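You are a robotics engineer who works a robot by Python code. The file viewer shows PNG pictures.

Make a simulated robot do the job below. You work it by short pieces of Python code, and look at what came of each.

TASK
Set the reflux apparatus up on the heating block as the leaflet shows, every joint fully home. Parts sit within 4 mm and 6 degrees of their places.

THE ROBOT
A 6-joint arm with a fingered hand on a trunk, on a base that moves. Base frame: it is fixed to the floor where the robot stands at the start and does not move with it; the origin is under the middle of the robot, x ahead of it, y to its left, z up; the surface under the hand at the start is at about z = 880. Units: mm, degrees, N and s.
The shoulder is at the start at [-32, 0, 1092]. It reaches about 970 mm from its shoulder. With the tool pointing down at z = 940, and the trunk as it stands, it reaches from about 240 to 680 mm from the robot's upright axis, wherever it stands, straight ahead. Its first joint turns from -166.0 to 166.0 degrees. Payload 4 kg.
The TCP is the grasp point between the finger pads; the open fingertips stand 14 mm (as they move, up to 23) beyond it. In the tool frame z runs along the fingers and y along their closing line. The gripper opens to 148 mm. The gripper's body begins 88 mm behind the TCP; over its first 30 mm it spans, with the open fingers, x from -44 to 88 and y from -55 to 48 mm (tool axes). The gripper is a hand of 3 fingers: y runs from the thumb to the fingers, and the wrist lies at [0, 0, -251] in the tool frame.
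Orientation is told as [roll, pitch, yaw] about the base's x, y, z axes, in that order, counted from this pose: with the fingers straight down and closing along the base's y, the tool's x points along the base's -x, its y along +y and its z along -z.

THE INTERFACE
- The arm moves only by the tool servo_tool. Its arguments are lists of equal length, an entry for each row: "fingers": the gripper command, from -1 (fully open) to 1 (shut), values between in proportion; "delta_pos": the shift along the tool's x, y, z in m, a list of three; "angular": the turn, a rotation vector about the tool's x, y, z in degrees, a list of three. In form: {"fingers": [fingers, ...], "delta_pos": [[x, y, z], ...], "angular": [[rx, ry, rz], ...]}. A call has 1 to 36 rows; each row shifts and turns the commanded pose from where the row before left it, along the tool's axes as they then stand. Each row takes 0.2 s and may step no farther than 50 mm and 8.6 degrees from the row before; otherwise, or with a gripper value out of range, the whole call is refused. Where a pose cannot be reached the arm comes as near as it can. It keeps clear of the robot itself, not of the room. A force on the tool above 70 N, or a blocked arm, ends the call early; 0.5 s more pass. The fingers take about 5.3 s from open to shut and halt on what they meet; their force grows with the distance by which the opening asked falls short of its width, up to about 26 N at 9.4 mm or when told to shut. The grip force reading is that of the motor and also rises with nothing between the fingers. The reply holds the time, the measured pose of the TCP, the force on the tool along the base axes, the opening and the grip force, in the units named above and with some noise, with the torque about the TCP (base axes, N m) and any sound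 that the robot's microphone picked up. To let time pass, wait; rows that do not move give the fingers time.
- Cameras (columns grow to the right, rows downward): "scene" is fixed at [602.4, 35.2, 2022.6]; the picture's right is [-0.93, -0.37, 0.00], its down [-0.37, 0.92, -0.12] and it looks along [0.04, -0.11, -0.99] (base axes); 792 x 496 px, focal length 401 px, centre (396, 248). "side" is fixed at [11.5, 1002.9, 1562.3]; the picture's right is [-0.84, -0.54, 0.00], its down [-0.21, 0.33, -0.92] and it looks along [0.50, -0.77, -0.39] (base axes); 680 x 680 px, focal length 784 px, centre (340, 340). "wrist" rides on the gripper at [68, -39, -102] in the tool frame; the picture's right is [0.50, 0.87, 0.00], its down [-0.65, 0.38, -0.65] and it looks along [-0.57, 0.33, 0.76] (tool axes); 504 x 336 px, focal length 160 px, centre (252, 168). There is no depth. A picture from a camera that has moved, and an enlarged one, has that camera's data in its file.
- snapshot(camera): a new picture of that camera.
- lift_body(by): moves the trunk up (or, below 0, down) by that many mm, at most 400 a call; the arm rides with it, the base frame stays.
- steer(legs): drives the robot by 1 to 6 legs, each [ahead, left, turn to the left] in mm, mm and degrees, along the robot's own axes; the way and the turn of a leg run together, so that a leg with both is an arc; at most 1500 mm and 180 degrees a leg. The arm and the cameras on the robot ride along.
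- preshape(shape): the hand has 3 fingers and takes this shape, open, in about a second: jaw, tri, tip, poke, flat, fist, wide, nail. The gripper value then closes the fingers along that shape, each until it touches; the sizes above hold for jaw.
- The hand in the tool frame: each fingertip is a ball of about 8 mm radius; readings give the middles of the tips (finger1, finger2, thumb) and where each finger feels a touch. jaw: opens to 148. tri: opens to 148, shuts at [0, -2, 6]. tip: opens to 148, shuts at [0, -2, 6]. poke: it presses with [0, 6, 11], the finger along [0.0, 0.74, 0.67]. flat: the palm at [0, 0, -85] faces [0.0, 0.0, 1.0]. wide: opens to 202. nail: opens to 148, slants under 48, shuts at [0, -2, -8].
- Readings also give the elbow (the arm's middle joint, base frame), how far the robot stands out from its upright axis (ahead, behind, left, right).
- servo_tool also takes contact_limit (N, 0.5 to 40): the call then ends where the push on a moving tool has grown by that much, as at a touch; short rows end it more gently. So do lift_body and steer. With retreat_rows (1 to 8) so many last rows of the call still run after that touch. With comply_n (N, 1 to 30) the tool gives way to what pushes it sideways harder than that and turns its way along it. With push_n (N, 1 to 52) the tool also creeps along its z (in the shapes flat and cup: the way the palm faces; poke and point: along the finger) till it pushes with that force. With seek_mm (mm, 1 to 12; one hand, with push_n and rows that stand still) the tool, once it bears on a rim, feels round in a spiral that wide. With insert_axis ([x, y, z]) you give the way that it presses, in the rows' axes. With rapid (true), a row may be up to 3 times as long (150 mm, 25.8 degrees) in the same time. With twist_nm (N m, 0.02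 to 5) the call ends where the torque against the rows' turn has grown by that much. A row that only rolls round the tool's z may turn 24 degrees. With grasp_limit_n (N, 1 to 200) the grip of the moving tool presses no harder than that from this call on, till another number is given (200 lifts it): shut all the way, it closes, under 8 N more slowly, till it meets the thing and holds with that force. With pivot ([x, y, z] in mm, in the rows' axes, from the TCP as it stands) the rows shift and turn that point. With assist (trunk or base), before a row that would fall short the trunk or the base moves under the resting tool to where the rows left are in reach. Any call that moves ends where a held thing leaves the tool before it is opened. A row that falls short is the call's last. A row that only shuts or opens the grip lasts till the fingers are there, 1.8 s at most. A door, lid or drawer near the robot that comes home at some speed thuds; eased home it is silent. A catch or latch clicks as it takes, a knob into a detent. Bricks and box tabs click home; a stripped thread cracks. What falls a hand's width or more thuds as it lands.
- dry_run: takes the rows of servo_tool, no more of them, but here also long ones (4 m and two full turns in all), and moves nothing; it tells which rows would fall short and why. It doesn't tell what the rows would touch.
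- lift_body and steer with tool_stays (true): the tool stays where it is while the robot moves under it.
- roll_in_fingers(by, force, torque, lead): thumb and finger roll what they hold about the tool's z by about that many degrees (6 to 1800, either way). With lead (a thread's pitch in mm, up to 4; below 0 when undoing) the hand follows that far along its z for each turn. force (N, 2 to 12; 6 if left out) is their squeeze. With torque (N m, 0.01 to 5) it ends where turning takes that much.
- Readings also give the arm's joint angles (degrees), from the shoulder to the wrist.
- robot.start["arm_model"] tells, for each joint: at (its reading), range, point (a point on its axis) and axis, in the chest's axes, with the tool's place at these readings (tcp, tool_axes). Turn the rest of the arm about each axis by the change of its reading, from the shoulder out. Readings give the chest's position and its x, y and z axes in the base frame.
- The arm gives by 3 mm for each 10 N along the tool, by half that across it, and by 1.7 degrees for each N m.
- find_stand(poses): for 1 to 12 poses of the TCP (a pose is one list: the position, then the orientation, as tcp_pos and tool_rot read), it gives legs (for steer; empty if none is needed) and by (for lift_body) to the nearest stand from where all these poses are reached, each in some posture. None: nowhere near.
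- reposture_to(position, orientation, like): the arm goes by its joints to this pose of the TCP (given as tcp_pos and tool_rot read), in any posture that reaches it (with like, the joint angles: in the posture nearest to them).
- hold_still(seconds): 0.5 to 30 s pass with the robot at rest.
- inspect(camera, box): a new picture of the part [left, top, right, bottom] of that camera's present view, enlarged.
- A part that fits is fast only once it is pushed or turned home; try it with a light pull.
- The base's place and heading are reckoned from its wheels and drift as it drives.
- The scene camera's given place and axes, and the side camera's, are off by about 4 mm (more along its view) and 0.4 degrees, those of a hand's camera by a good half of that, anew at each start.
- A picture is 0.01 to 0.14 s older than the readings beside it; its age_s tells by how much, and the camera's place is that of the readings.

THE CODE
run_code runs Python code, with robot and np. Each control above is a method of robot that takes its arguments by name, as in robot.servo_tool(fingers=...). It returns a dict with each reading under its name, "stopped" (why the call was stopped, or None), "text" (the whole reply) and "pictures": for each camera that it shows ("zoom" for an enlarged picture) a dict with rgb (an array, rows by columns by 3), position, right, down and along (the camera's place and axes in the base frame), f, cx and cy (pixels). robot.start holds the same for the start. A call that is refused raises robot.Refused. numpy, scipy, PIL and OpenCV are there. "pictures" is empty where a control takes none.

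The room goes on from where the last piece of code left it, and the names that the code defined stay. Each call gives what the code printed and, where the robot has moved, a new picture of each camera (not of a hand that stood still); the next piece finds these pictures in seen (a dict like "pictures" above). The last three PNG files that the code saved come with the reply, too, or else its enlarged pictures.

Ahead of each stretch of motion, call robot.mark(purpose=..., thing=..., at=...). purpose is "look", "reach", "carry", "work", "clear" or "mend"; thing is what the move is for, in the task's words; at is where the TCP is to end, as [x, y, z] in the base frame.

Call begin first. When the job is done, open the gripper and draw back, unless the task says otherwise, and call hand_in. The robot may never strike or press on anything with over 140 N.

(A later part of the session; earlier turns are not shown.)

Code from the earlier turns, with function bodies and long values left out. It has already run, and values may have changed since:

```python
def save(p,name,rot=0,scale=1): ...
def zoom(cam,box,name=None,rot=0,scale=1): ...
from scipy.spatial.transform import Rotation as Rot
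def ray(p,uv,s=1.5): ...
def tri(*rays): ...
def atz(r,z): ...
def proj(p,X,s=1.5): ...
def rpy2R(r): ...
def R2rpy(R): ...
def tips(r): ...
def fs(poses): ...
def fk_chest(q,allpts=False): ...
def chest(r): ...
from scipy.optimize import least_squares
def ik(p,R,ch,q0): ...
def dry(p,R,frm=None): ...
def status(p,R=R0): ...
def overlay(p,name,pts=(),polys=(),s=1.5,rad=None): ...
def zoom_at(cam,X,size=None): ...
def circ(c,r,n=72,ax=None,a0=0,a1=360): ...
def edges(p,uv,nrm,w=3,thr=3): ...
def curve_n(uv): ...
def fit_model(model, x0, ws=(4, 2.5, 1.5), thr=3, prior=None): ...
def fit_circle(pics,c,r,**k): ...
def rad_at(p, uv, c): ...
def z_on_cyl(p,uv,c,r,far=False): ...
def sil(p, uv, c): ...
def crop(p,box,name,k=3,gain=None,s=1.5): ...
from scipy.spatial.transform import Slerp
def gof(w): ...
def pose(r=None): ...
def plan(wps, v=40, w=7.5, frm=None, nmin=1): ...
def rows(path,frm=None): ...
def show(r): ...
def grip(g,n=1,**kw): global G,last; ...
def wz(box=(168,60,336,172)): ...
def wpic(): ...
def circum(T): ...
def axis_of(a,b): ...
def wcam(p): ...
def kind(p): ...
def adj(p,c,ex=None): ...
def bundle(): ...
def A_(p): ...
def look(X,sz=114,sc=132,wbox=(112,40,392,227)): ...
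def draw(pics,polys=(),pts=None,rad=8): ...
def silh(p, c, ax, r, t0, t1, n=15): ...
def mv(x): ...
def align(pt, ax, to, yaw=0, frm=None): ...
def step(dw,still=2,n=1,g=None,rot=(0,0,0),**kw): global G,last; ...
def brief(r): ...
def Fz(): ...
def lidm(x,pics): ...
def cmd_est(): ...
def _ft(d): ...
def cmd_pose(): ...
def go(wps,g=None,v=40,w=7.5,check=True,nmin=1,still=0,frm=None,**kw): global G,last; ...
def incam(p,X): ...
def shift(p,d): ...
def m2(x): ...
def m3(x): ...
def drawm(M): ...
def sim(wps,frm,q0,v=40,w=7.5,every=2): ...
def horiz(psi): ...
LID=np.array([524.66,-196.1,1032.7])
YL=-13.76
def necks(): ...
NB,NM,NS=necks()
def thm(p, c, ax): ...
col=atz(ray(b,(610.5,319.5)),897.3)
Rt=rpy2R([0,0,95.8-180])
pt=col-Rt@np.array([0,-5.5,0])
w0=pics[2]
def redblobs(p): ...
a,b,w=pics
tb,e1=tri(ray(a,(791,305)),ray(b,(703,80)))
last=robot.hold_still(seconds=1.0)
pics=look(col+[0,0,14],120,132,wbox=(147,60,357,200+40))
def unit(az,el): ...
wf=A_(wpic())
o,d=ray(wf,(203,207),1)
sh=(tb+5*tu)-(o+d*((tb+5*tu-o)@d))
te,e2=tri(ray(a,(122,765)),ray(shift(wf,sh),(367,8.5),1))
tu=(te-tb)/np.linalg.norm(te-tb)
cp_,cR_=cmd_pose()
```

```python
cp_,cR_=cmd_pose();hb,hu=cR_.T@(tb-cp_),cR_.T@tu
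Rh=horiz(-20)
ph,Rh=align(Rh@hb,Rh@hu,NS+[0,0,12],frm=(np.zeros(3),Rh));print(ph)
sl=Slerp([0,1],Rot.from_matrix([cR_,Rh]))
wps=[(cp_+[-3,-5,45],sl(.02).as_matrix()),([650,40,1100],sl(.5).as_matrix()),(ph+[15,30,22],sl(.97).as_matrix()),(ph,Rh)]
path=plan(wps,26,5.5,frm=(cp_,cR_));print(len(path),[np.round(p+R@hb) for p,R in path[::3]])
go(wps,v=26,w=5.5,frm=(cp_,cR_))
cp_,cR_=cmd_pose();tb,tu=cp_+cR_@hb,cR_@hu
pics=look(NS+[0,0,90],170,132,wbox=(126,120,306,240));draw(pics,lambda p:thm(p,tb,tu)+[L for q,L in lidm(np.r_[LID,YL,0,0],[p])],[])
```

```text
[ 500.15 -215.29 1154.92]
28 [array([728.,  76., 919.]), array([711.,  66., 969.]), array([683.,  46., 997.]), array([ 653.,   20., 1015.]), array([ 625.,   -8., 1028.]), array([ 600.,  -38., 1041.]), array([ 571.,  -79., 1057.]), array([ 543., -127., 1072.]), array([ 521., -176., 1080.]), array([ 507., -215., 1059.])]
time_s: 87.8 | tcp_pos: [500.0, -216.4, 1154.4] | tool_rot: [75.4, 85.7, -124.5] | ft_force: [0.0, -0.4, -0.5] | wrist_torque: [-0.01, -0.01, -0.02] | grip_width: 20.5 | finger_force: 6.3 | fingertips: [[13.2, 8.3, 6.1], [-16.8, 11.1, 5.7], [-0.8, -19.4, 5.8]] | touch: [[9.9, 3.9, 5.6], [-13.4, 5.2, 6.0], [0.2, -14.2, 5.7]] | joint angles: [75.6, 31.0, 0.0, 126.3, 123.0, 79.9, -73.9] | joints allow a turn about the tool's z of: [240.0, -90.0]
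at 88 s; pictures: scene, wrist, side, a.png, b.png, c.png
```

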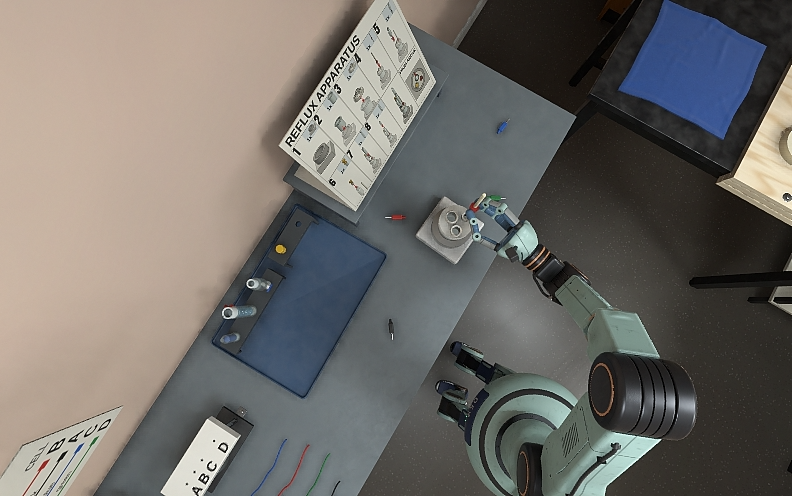

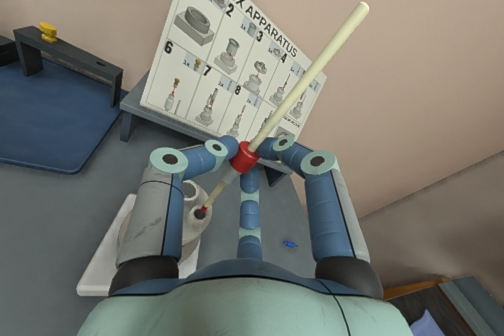

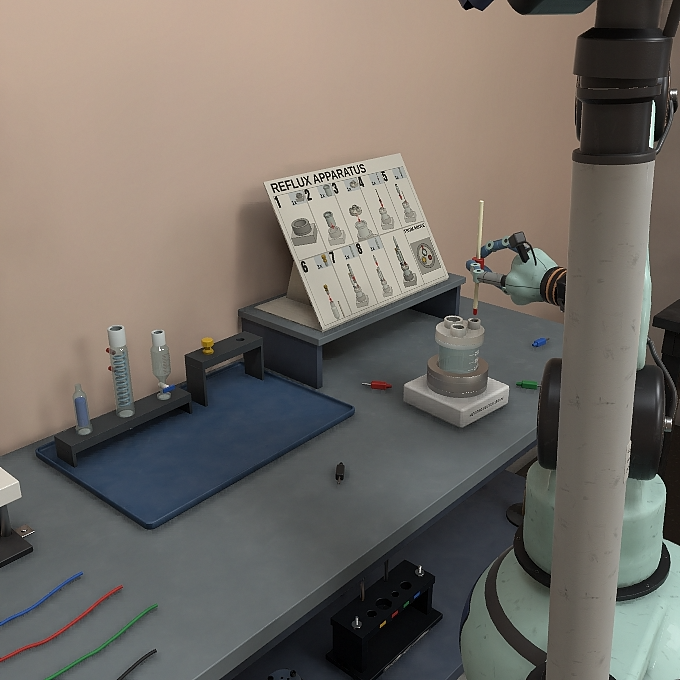

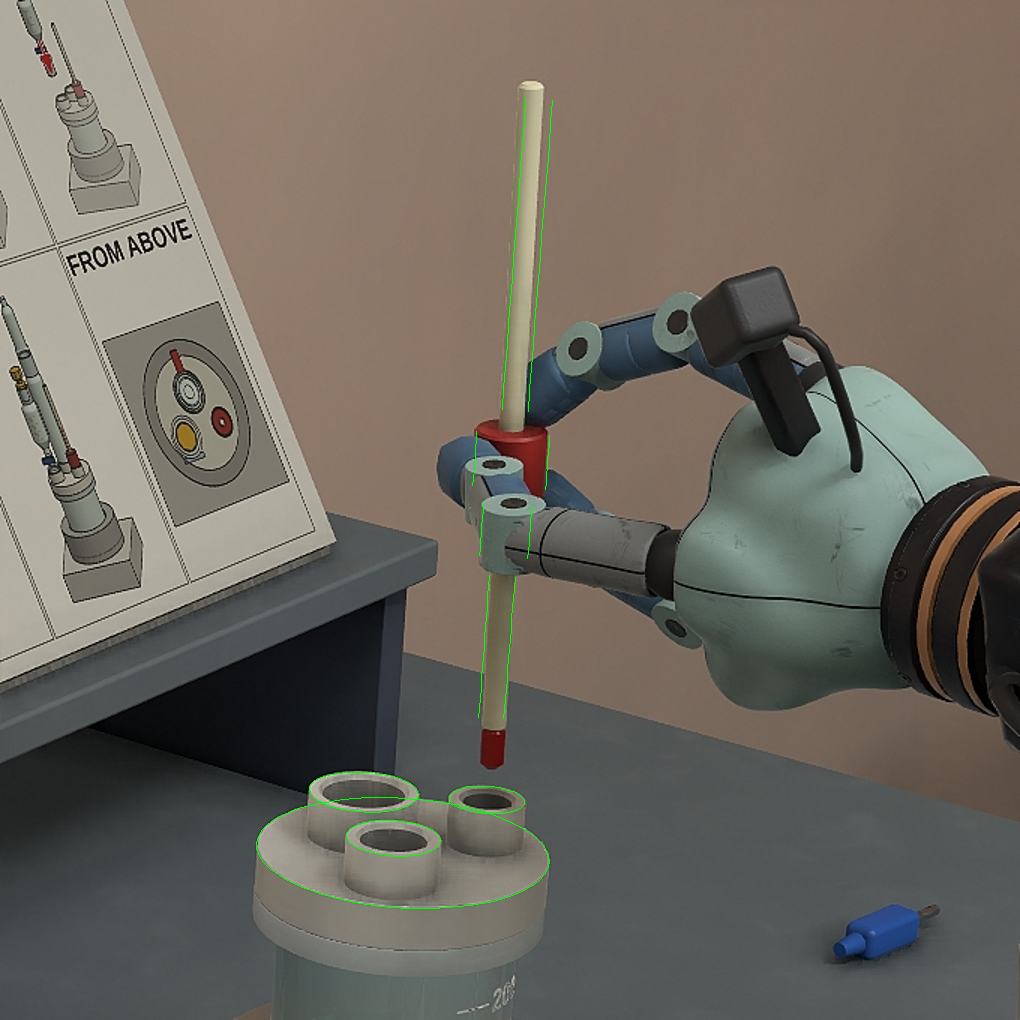

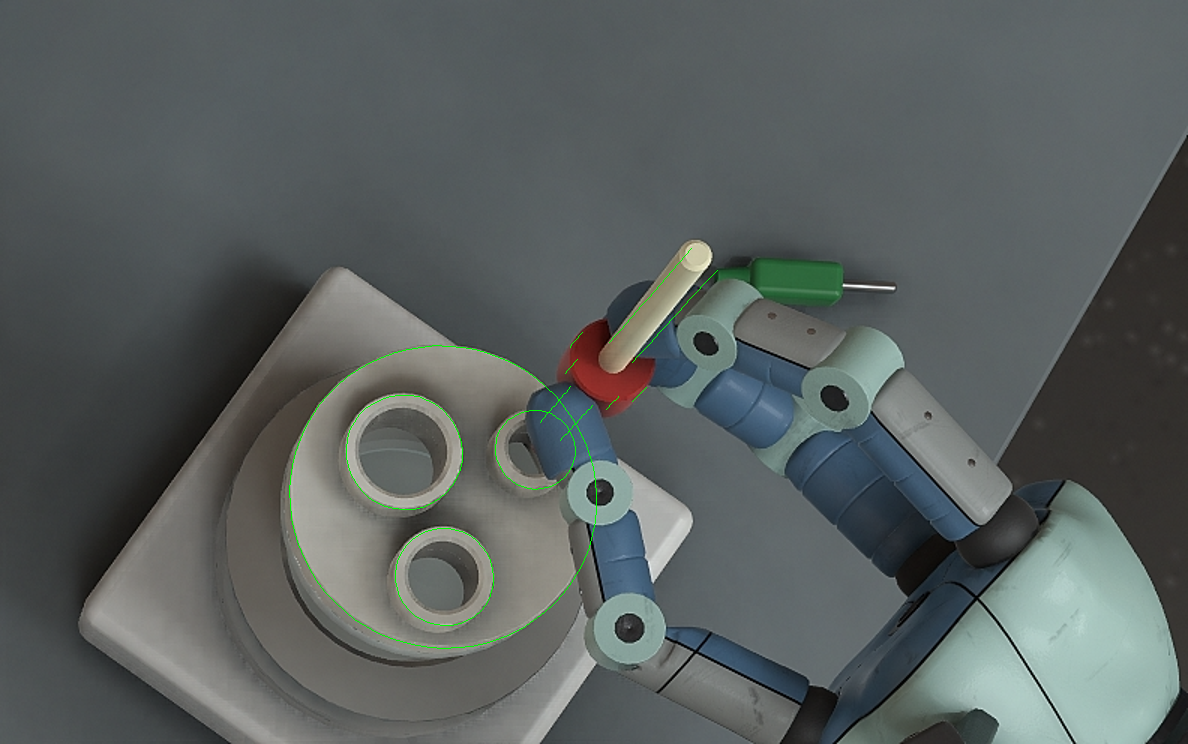

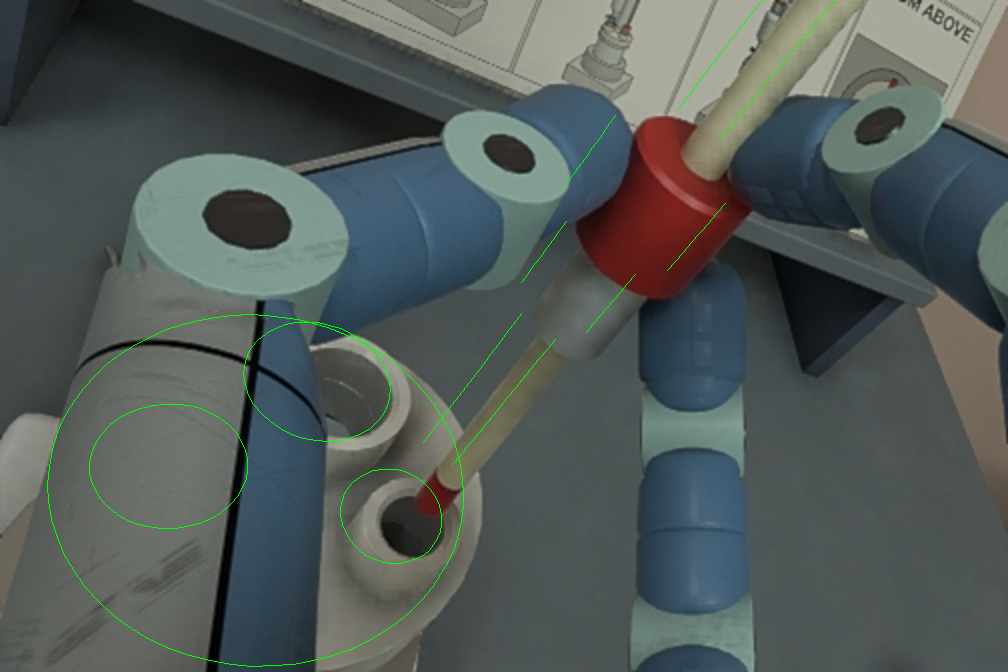

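```python
a,b,w=pics
def f(x):
    c=x[:3];ax=axis_of(*x[3:5]);ws=shift(w,x[5:8])
    return np.concatenate([proj(a,c)-(492,767),proj(a,c+202.3*ax)-(531,84.5),proj(b,c+202.3*ax)-(698,255),proj(b,c+103.3*ax)-(612,358),proj(a,c+103.3*ax)-(512,428.5),
      (proj(ws,c,2)-(428,508))/1.5,(proj(ws,c+103.3*ax,2)-(703,161))/2,(proj(ws,NS,2)-(412.5,522))/1.5,x[5:8]/3])
s=least_squares(f,np.r_[tb,0,0,0,0,0]);print(s.x,s.fun)
def mt(x):
    a,b,w=pics;c=x[:3];ax=axis_of(*x[3:5]);ws=shift(w,x[5:8])
    o=[(a,L) for L in silh(a,c,ax,3.6,14,50)+silh(a,c,ax,3.6,125,198)]+[(b,L) for L in silh(b,c,ax,3.6,115,195)]+[(ws,L) for L in silh(ws,c,ax,3.6,14,55)+silh(ws,c,ax,3.6,108,125,8)]
    o+=[(ws,circ(NS,11.02,30)),(ws,circ(NB,16.05,30,a0=-170,a1=10)),(ws,circ(LID,42.85,20,a0=-150,a1=-60)),(b,circ(c+202.3*ax,2.7,20,ax=ax)),(a,circ(c+103*ax,10,30,ax=ax))]
    return o
x,e,n=fit_model(mt,s.x,ws=(2.5,1.5),prior=lambda x:np.r_[x[5:8]/3,(x[2]-s.x[2])*5]);print(x,e,n,NS)
drawm(mt(x))
```

```text
[ 505.53 -213.41 1058.22    1.07    0.03    2.7     3.67   -0.94] [ 0.19 -0.72  0.26  1.26 -1.16 -0.89  2.28  1.44 -0.43  0.18  0.1  -1.75  0.03  0.16 -0.29  1.56  0.9   1.22 -0.31]
[ 505.63 -212.97 1058.38    1.06   -0.15    2.52    4.2    -0.91] 0.2603953315415134 229 [ 506.83 -214.5  1046.9 ]
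at 88 s; pictures: a.png, b.png, c.png
```

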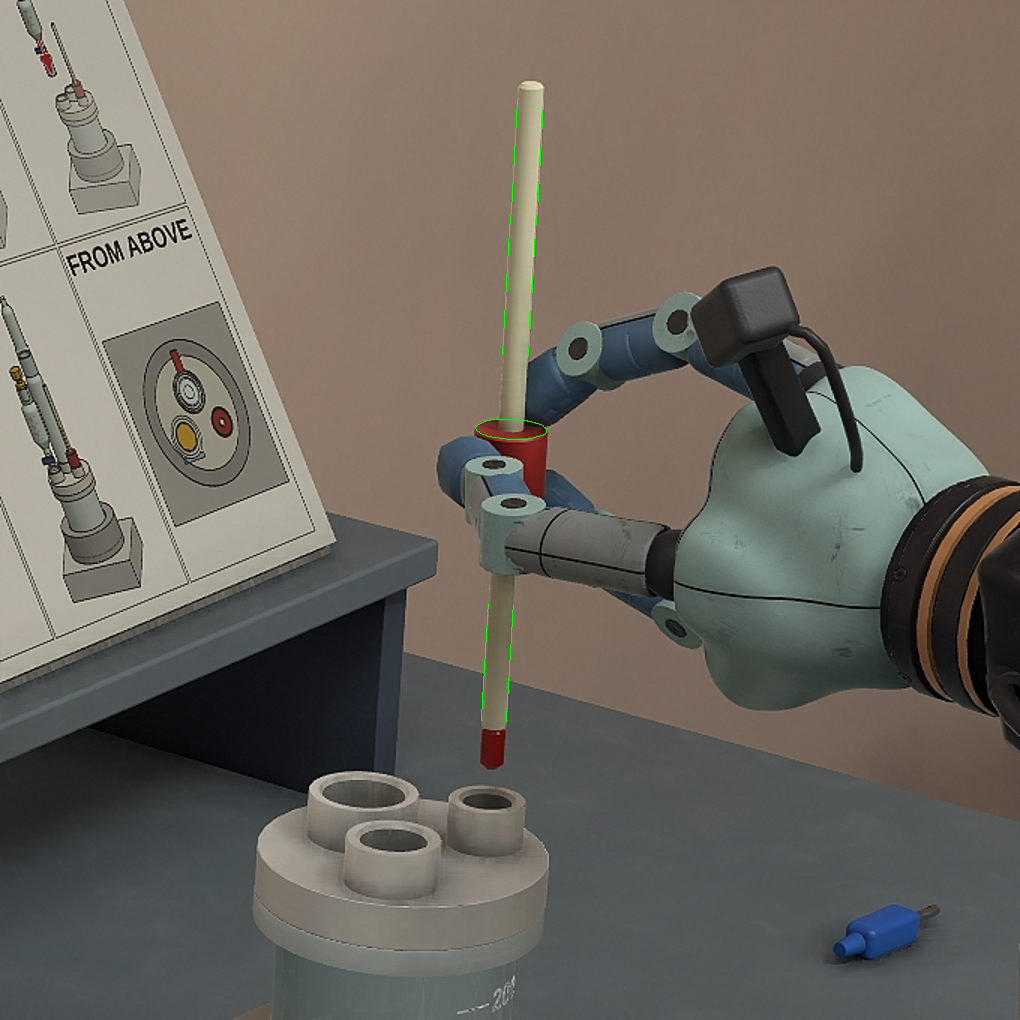

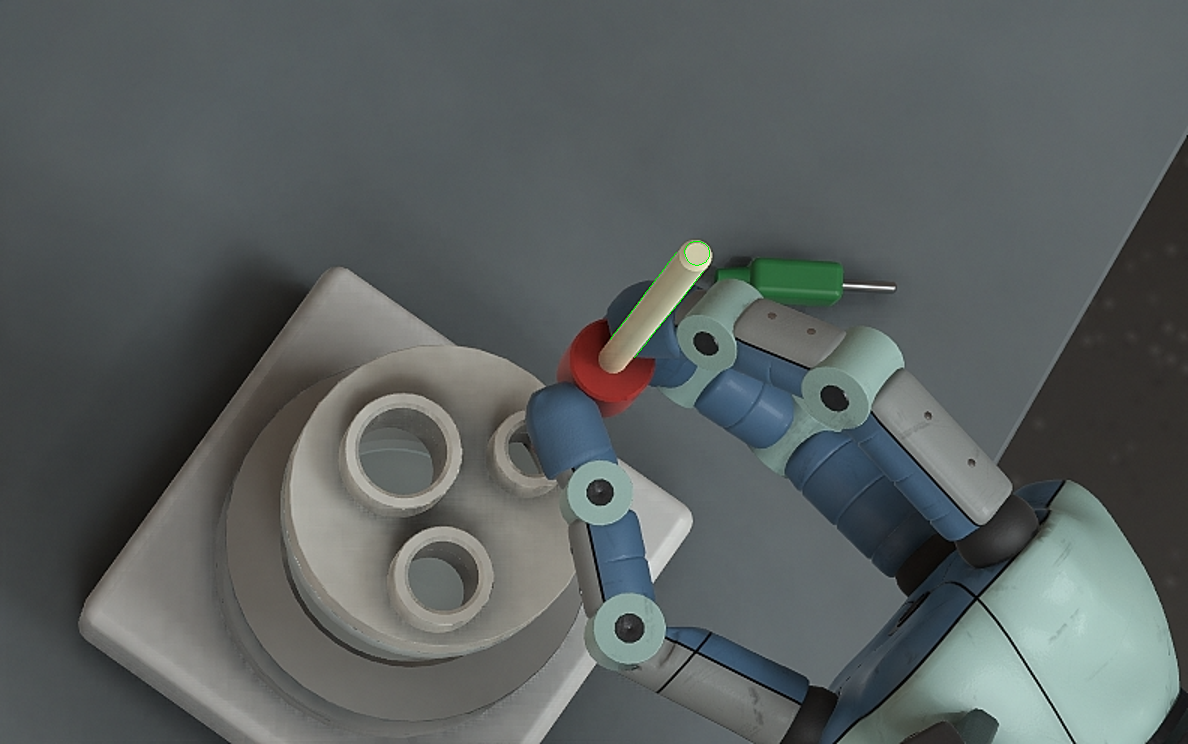

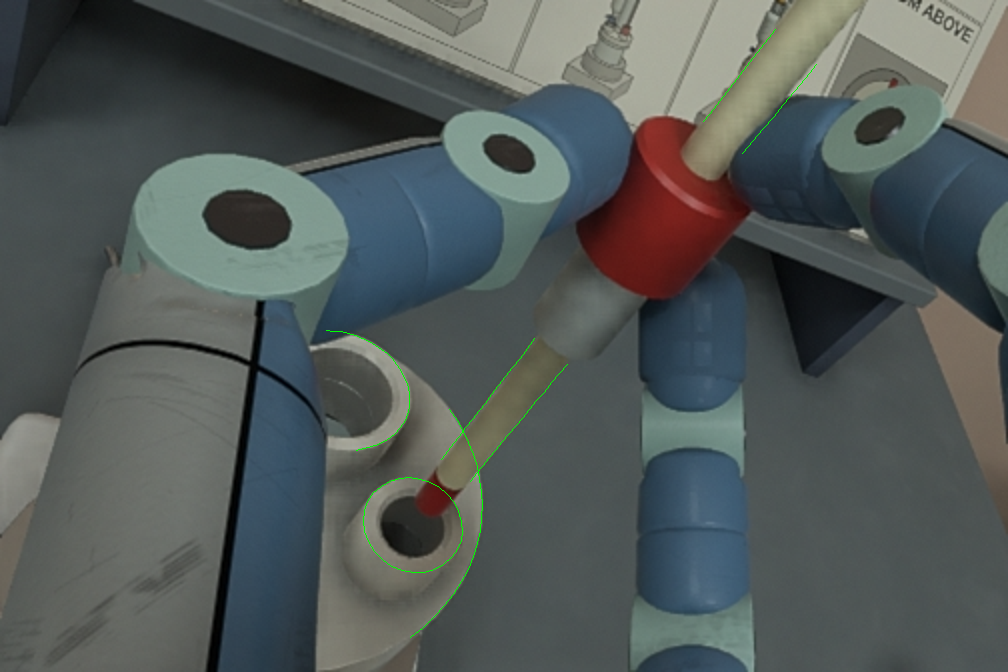

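```python
cp_,cR_=cmd_pose()
p1,Q1=align(x[:3],axis_of(*x[3:5]),NS+[0,0,3],frm=(cp_,cR_))
go([(p1,Q1),(p1-[0,0,60],Q1)],v=5,frm=(cp_,cR_),contact_limit=3)
pics=look(NS+[0,0,60],130,132,wbox=(150,100,330,220))
def mt(x):
    a,b,w=pics;c=x[:3];ax=axis_of(*x[3:5]);c=c-62*ax;ws=shift(w,x[5:8])
    o=[(a,L) for L in silh(a,c,ax,3.6,125,198)]+[(b,L) for L in silh(b,c,ax,3.6,115,195)]+[(ws,L) for L in silh(ws,c,ax,3.6,108,140,8)+silh(ws,c,ax,10.3,86,100,8)]
    o+=[(ws,circ(NS,11.02,30,a0=100,a1=270)),(ws,circ(LID,42.85,20,a0=170,a1=205)),(b,circ(c+202.3*ax,2.7,20,ax=ax)),(a,circ(c+103*ax,10,30,ax=ax))]
    return o
x0=np.r_[NS+[0,0,5],0,0,0,0,0];drawm(mt(x0))
```

```text
time_s: 91.4 | tcp_pos: [499.4, -216.4, 1085.8] | tool_rot: [88.7, 86.2, -111.4] | ft_force: [-0.1, 0.8, -0.5] | wrist_torque: [0.0, 0.03, 0.03] | grip_width: 20.5 | finger_force: 6.3 | fingertips: [[13.2, 8.3, 6.1], [-16.8, 11.1, 5.7], [-0.8, -19.4, 5.8]] | touch: [[9.5, 3.8, 6.5], [-13.4, 6.1, 5.9], [-0.5, -14.2, 5.6]] | joint angles: [74.9, 42.1, 0.0, 124.6, 124.9, 86.0, -81.6] | joints allow a turn about the tool's z of: [250.0, -90.0]
at 91 s; pictures: scene, wrist, side, a.png, b.png, c.png
```

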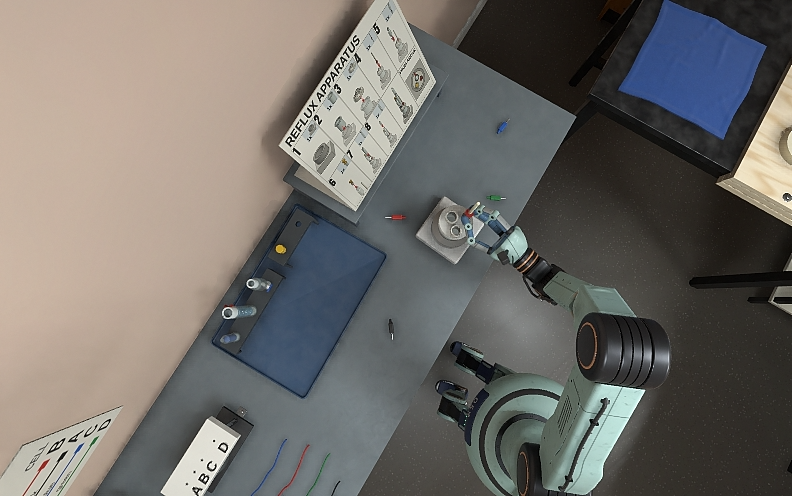

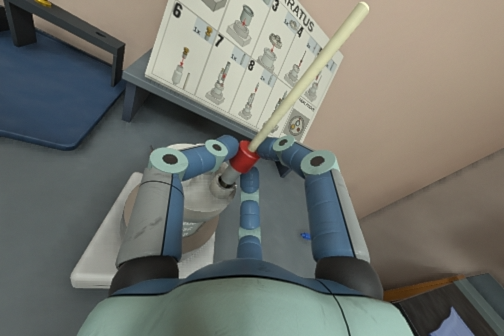

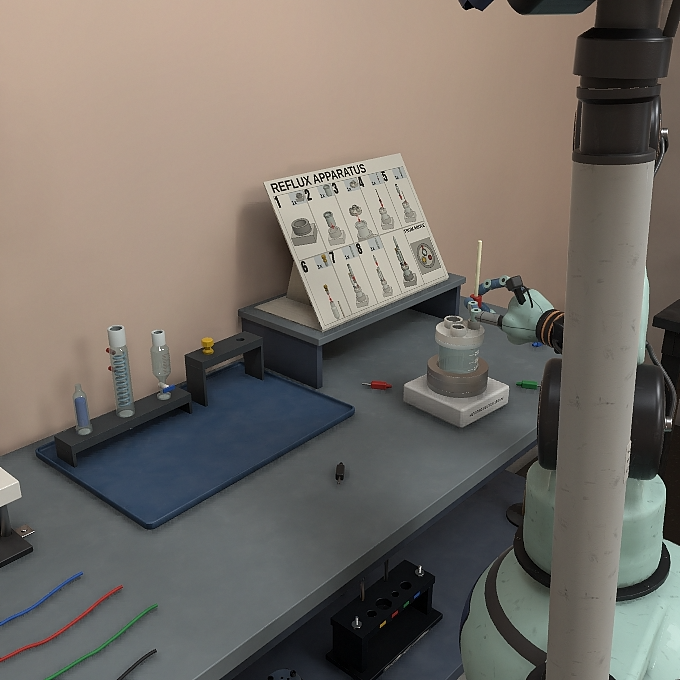

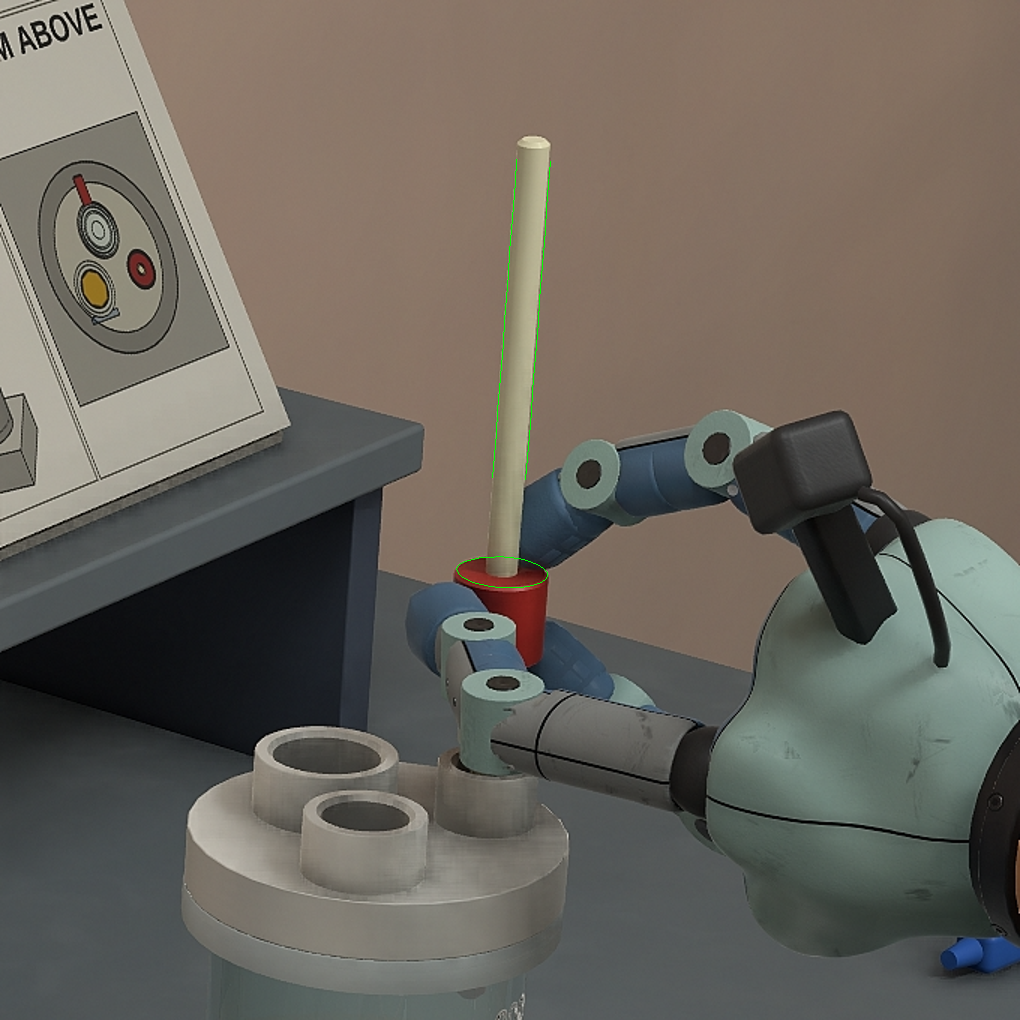

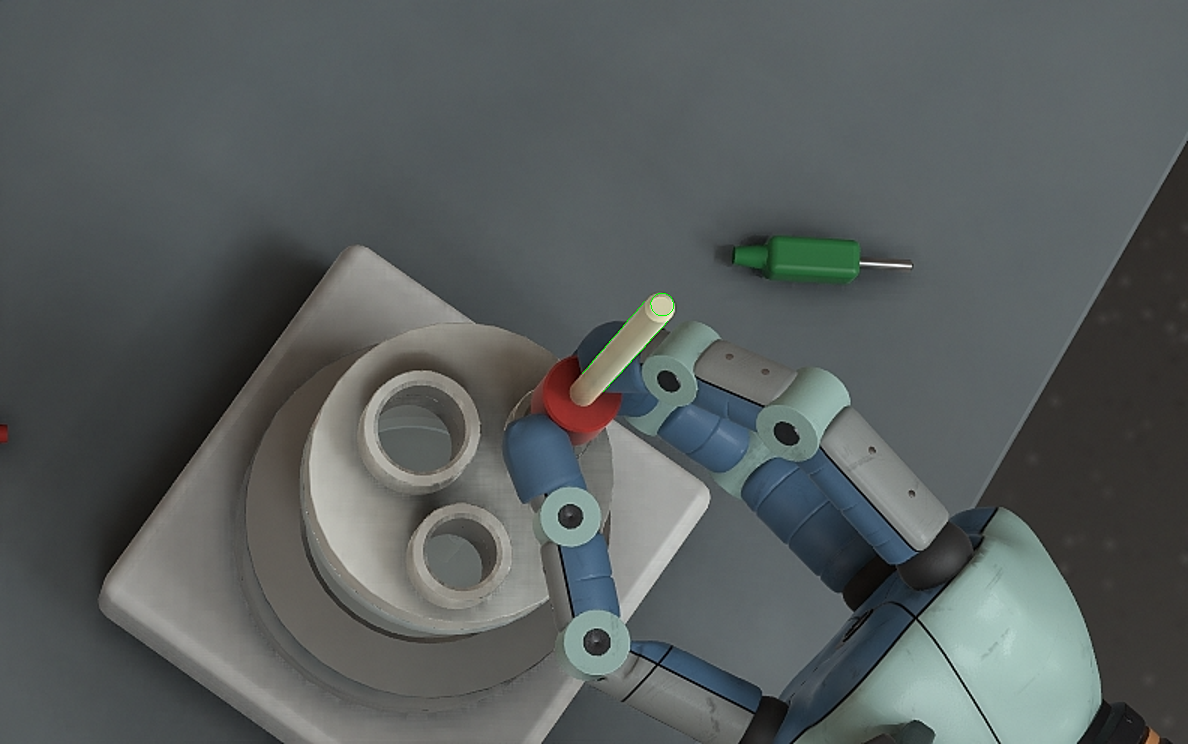

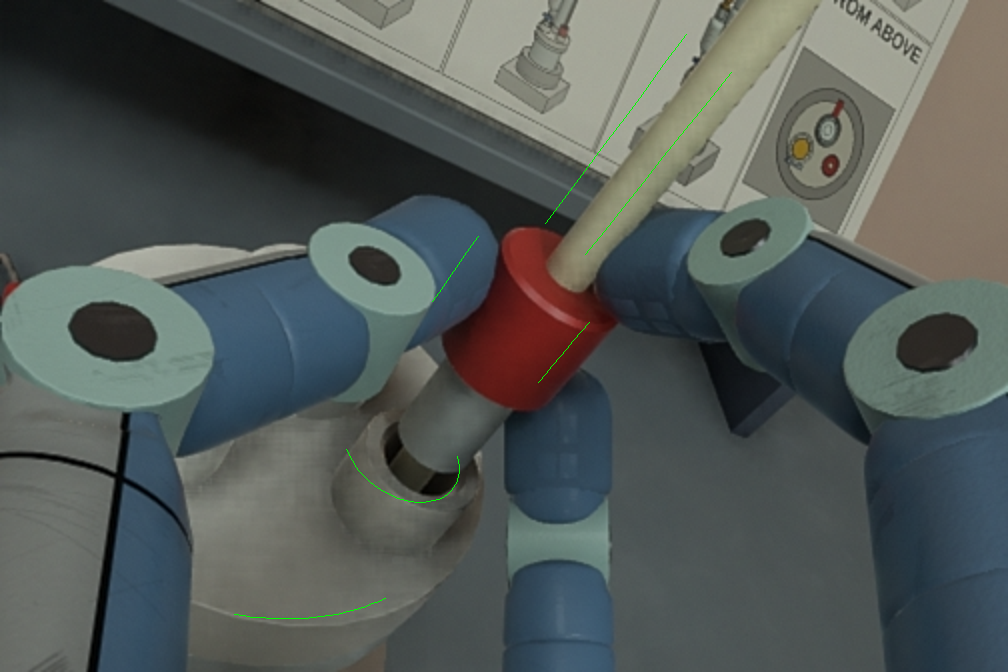

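```python
step([-0.2,0,-20],still=0,n=8,contact_limit=3);show(last)
pics=look(NS+[0,0,60],130,132,wbox=(150,100,330,220))
dz=cmd_pose()[0][2]-(p1[2]-60);print(dz)
x0=np.r_[NS+[0,0,5+dz],0,0,0,0,0];drawm(mt(x0))
```

```text
93.6 [500.1, -214.7, 1069.7] [89.1, 86.1, -110.9] F [-0.4, -0.5, 1.0] M [-0.02, -0.01, 0.01] w 20.9 8.2 ["stopped in row 8: the force on the tool changed by as much as was asked; the commanded pose now lies on the row's line, as far along as the tool got"]
time_s: 93.6 | tcp_pos: [500.1, -214.7, 1069.7] | tool_rot: [89.1, 86.1, -110.9] | ft_force: [-0.4, -0.5, 1.0] | wrist_torque: [-0.02, -0.01, 0.01] | grip_width: 20.9 | finger_force: 8.2 | fingertips: [[13.2, 8.3, 6.1], [-15.7, 10.0, 5.4], [-0.8, -19.4, 5.8]] | touch: [[9.0, 5.7, 6.2], [-15.0, 6.8, 5.2], [-0.3, -12.6, 6.1]] | joint angles: [74.8, 44.6, 0.0, 124.1, 125.2, 87.1, -83.3] | joints allow a turn about the tool's z of: [250.0, -80.0] | stopped in row 8: the force on the tool changed by as much as was asked; the commanded pose now lies on the row's line, as far along as the tool got
-16.089695698010246
at 94 s; pictures: scene, wrist, side, a.png, b.png, c.png
```

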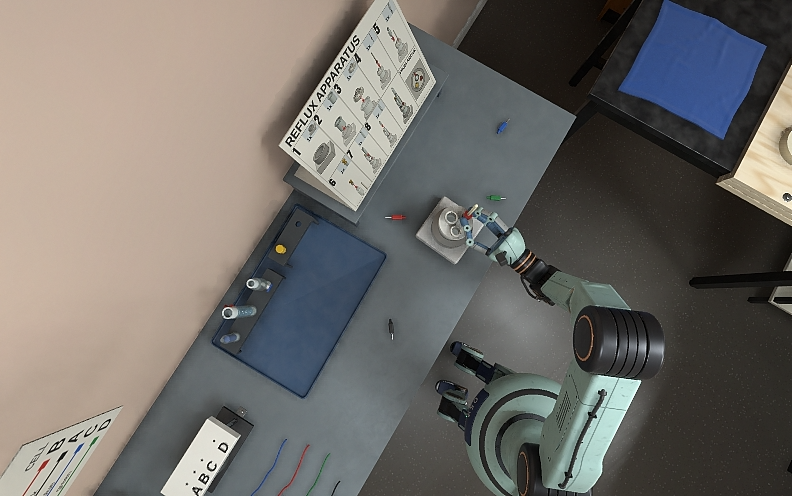

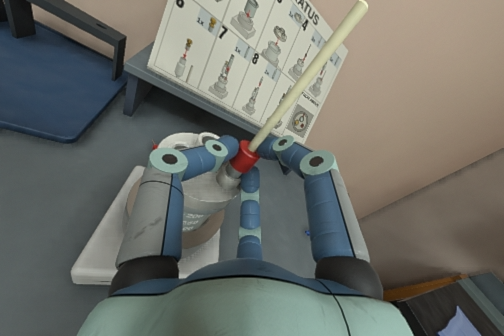

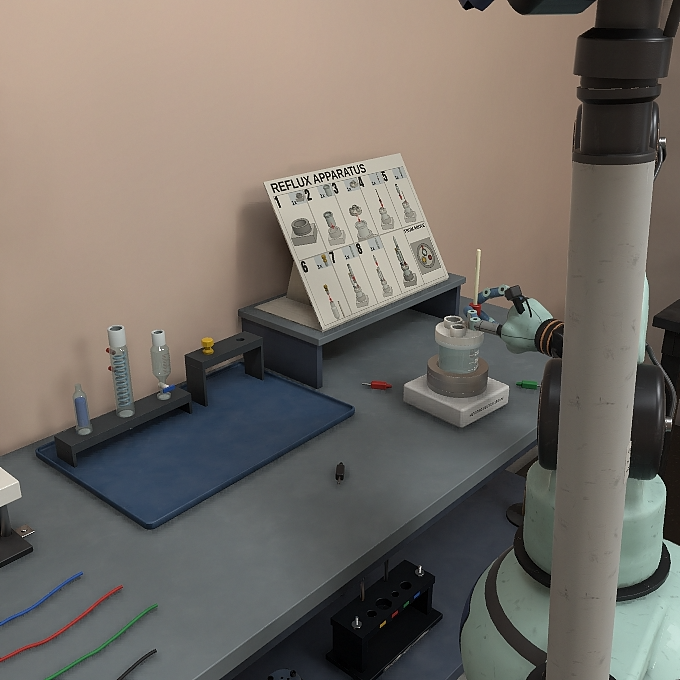

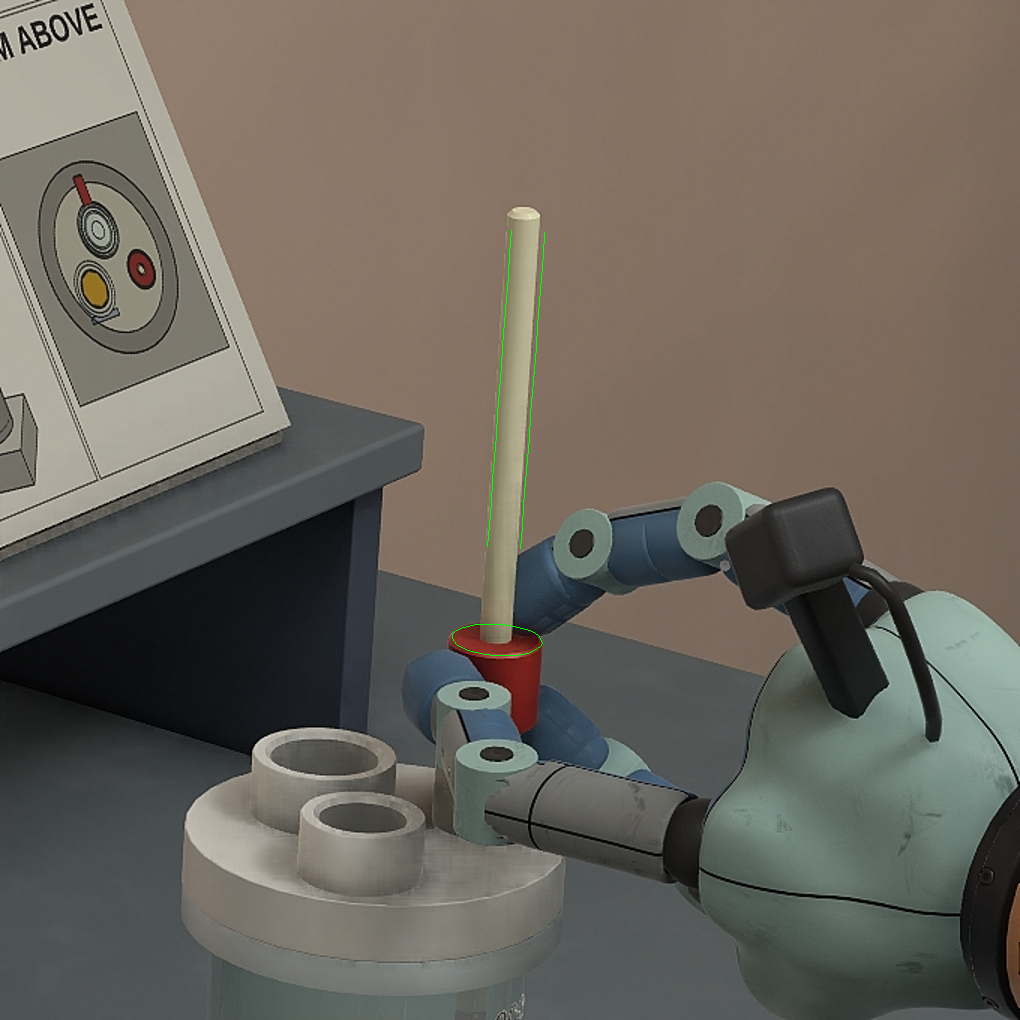

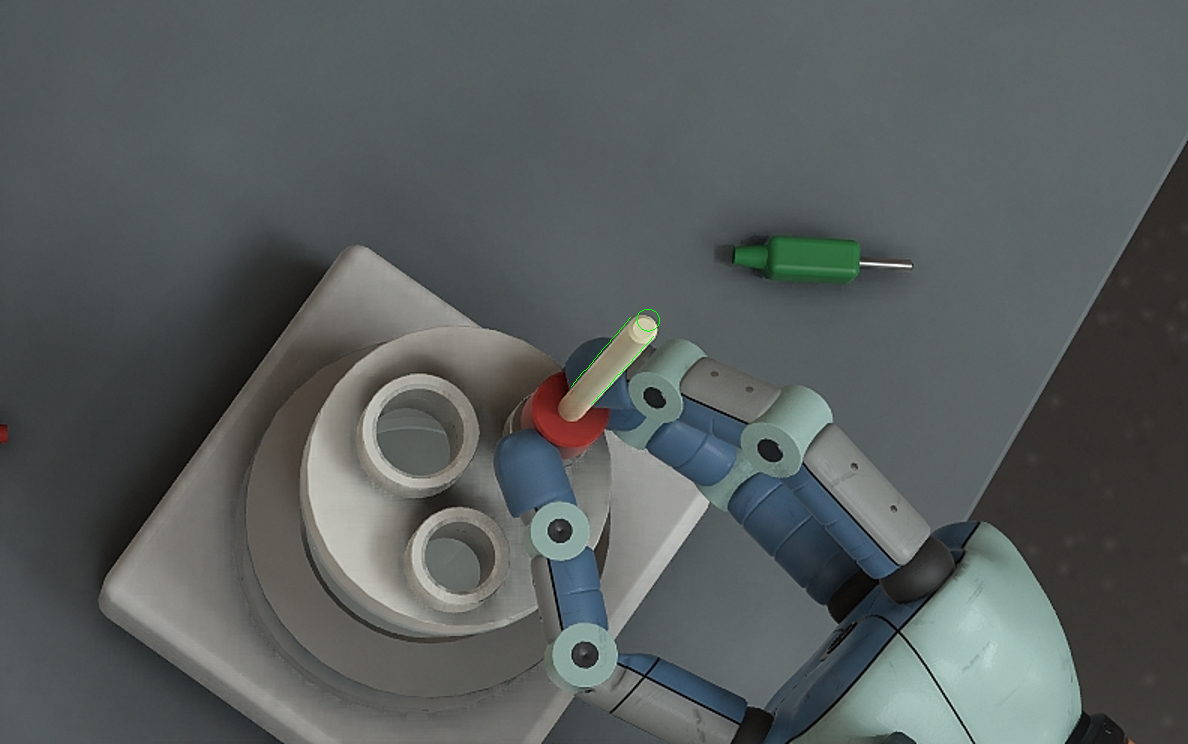

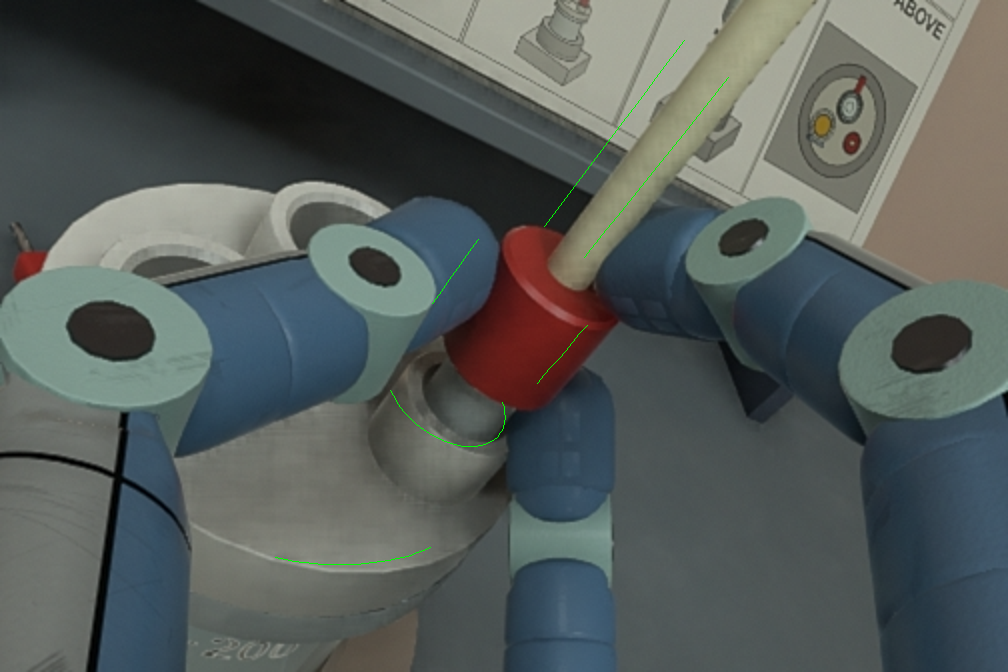

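```python
pp,RR=pose()
D=[RR.T@np.array([0,0,2.5]),RR.T@np.array([0,0,2.5])+[0,.5,0],np.array([0,1.5,0]),np.array([0,1.5,0]),np.zeros(3),np.zeros(3)]
G=gof(35)
last=robot.servo_tool(fingers=[1]+[G]*5,delta_pos=[(d/1000).tolist() for d in D],angular=[[0,0,0]]*6);show(last)
pics=look(NS+[0,0,50],130,132,wbox=(150,100,330,220))
x0=np.r_[NS+[0,0,-21],0,0,0,0,0];drawm(mt(x0))
```

```text
time_s: 94.9 | tcp_pos: [498.8, -219.6, 1075.2] | tool_rot: [88.4, 86.1, -111.5] | ft_force: [0.3, -0.8, -0.6] | mean force: [-0.02, 0.03, -0.21] | wrist_torque: [0.03, 0.0, -0.01] | grip_width: 35.1 | finger_force: 0.1 | fingertips: [[21.7, 13.1, 5.5], [-22.4, 13.1, 6.5], [-0.5, -25.9, 5.6]] | joint angles: [75.1, 44.0, 0.0, 123.6, 124.8, 86.5, -82.3] | joints allow a turn about the tool's z of: [250.0, -90.0]
at 95 s; pictures: scene, wrist, side, a.png, b.png, c.png
```

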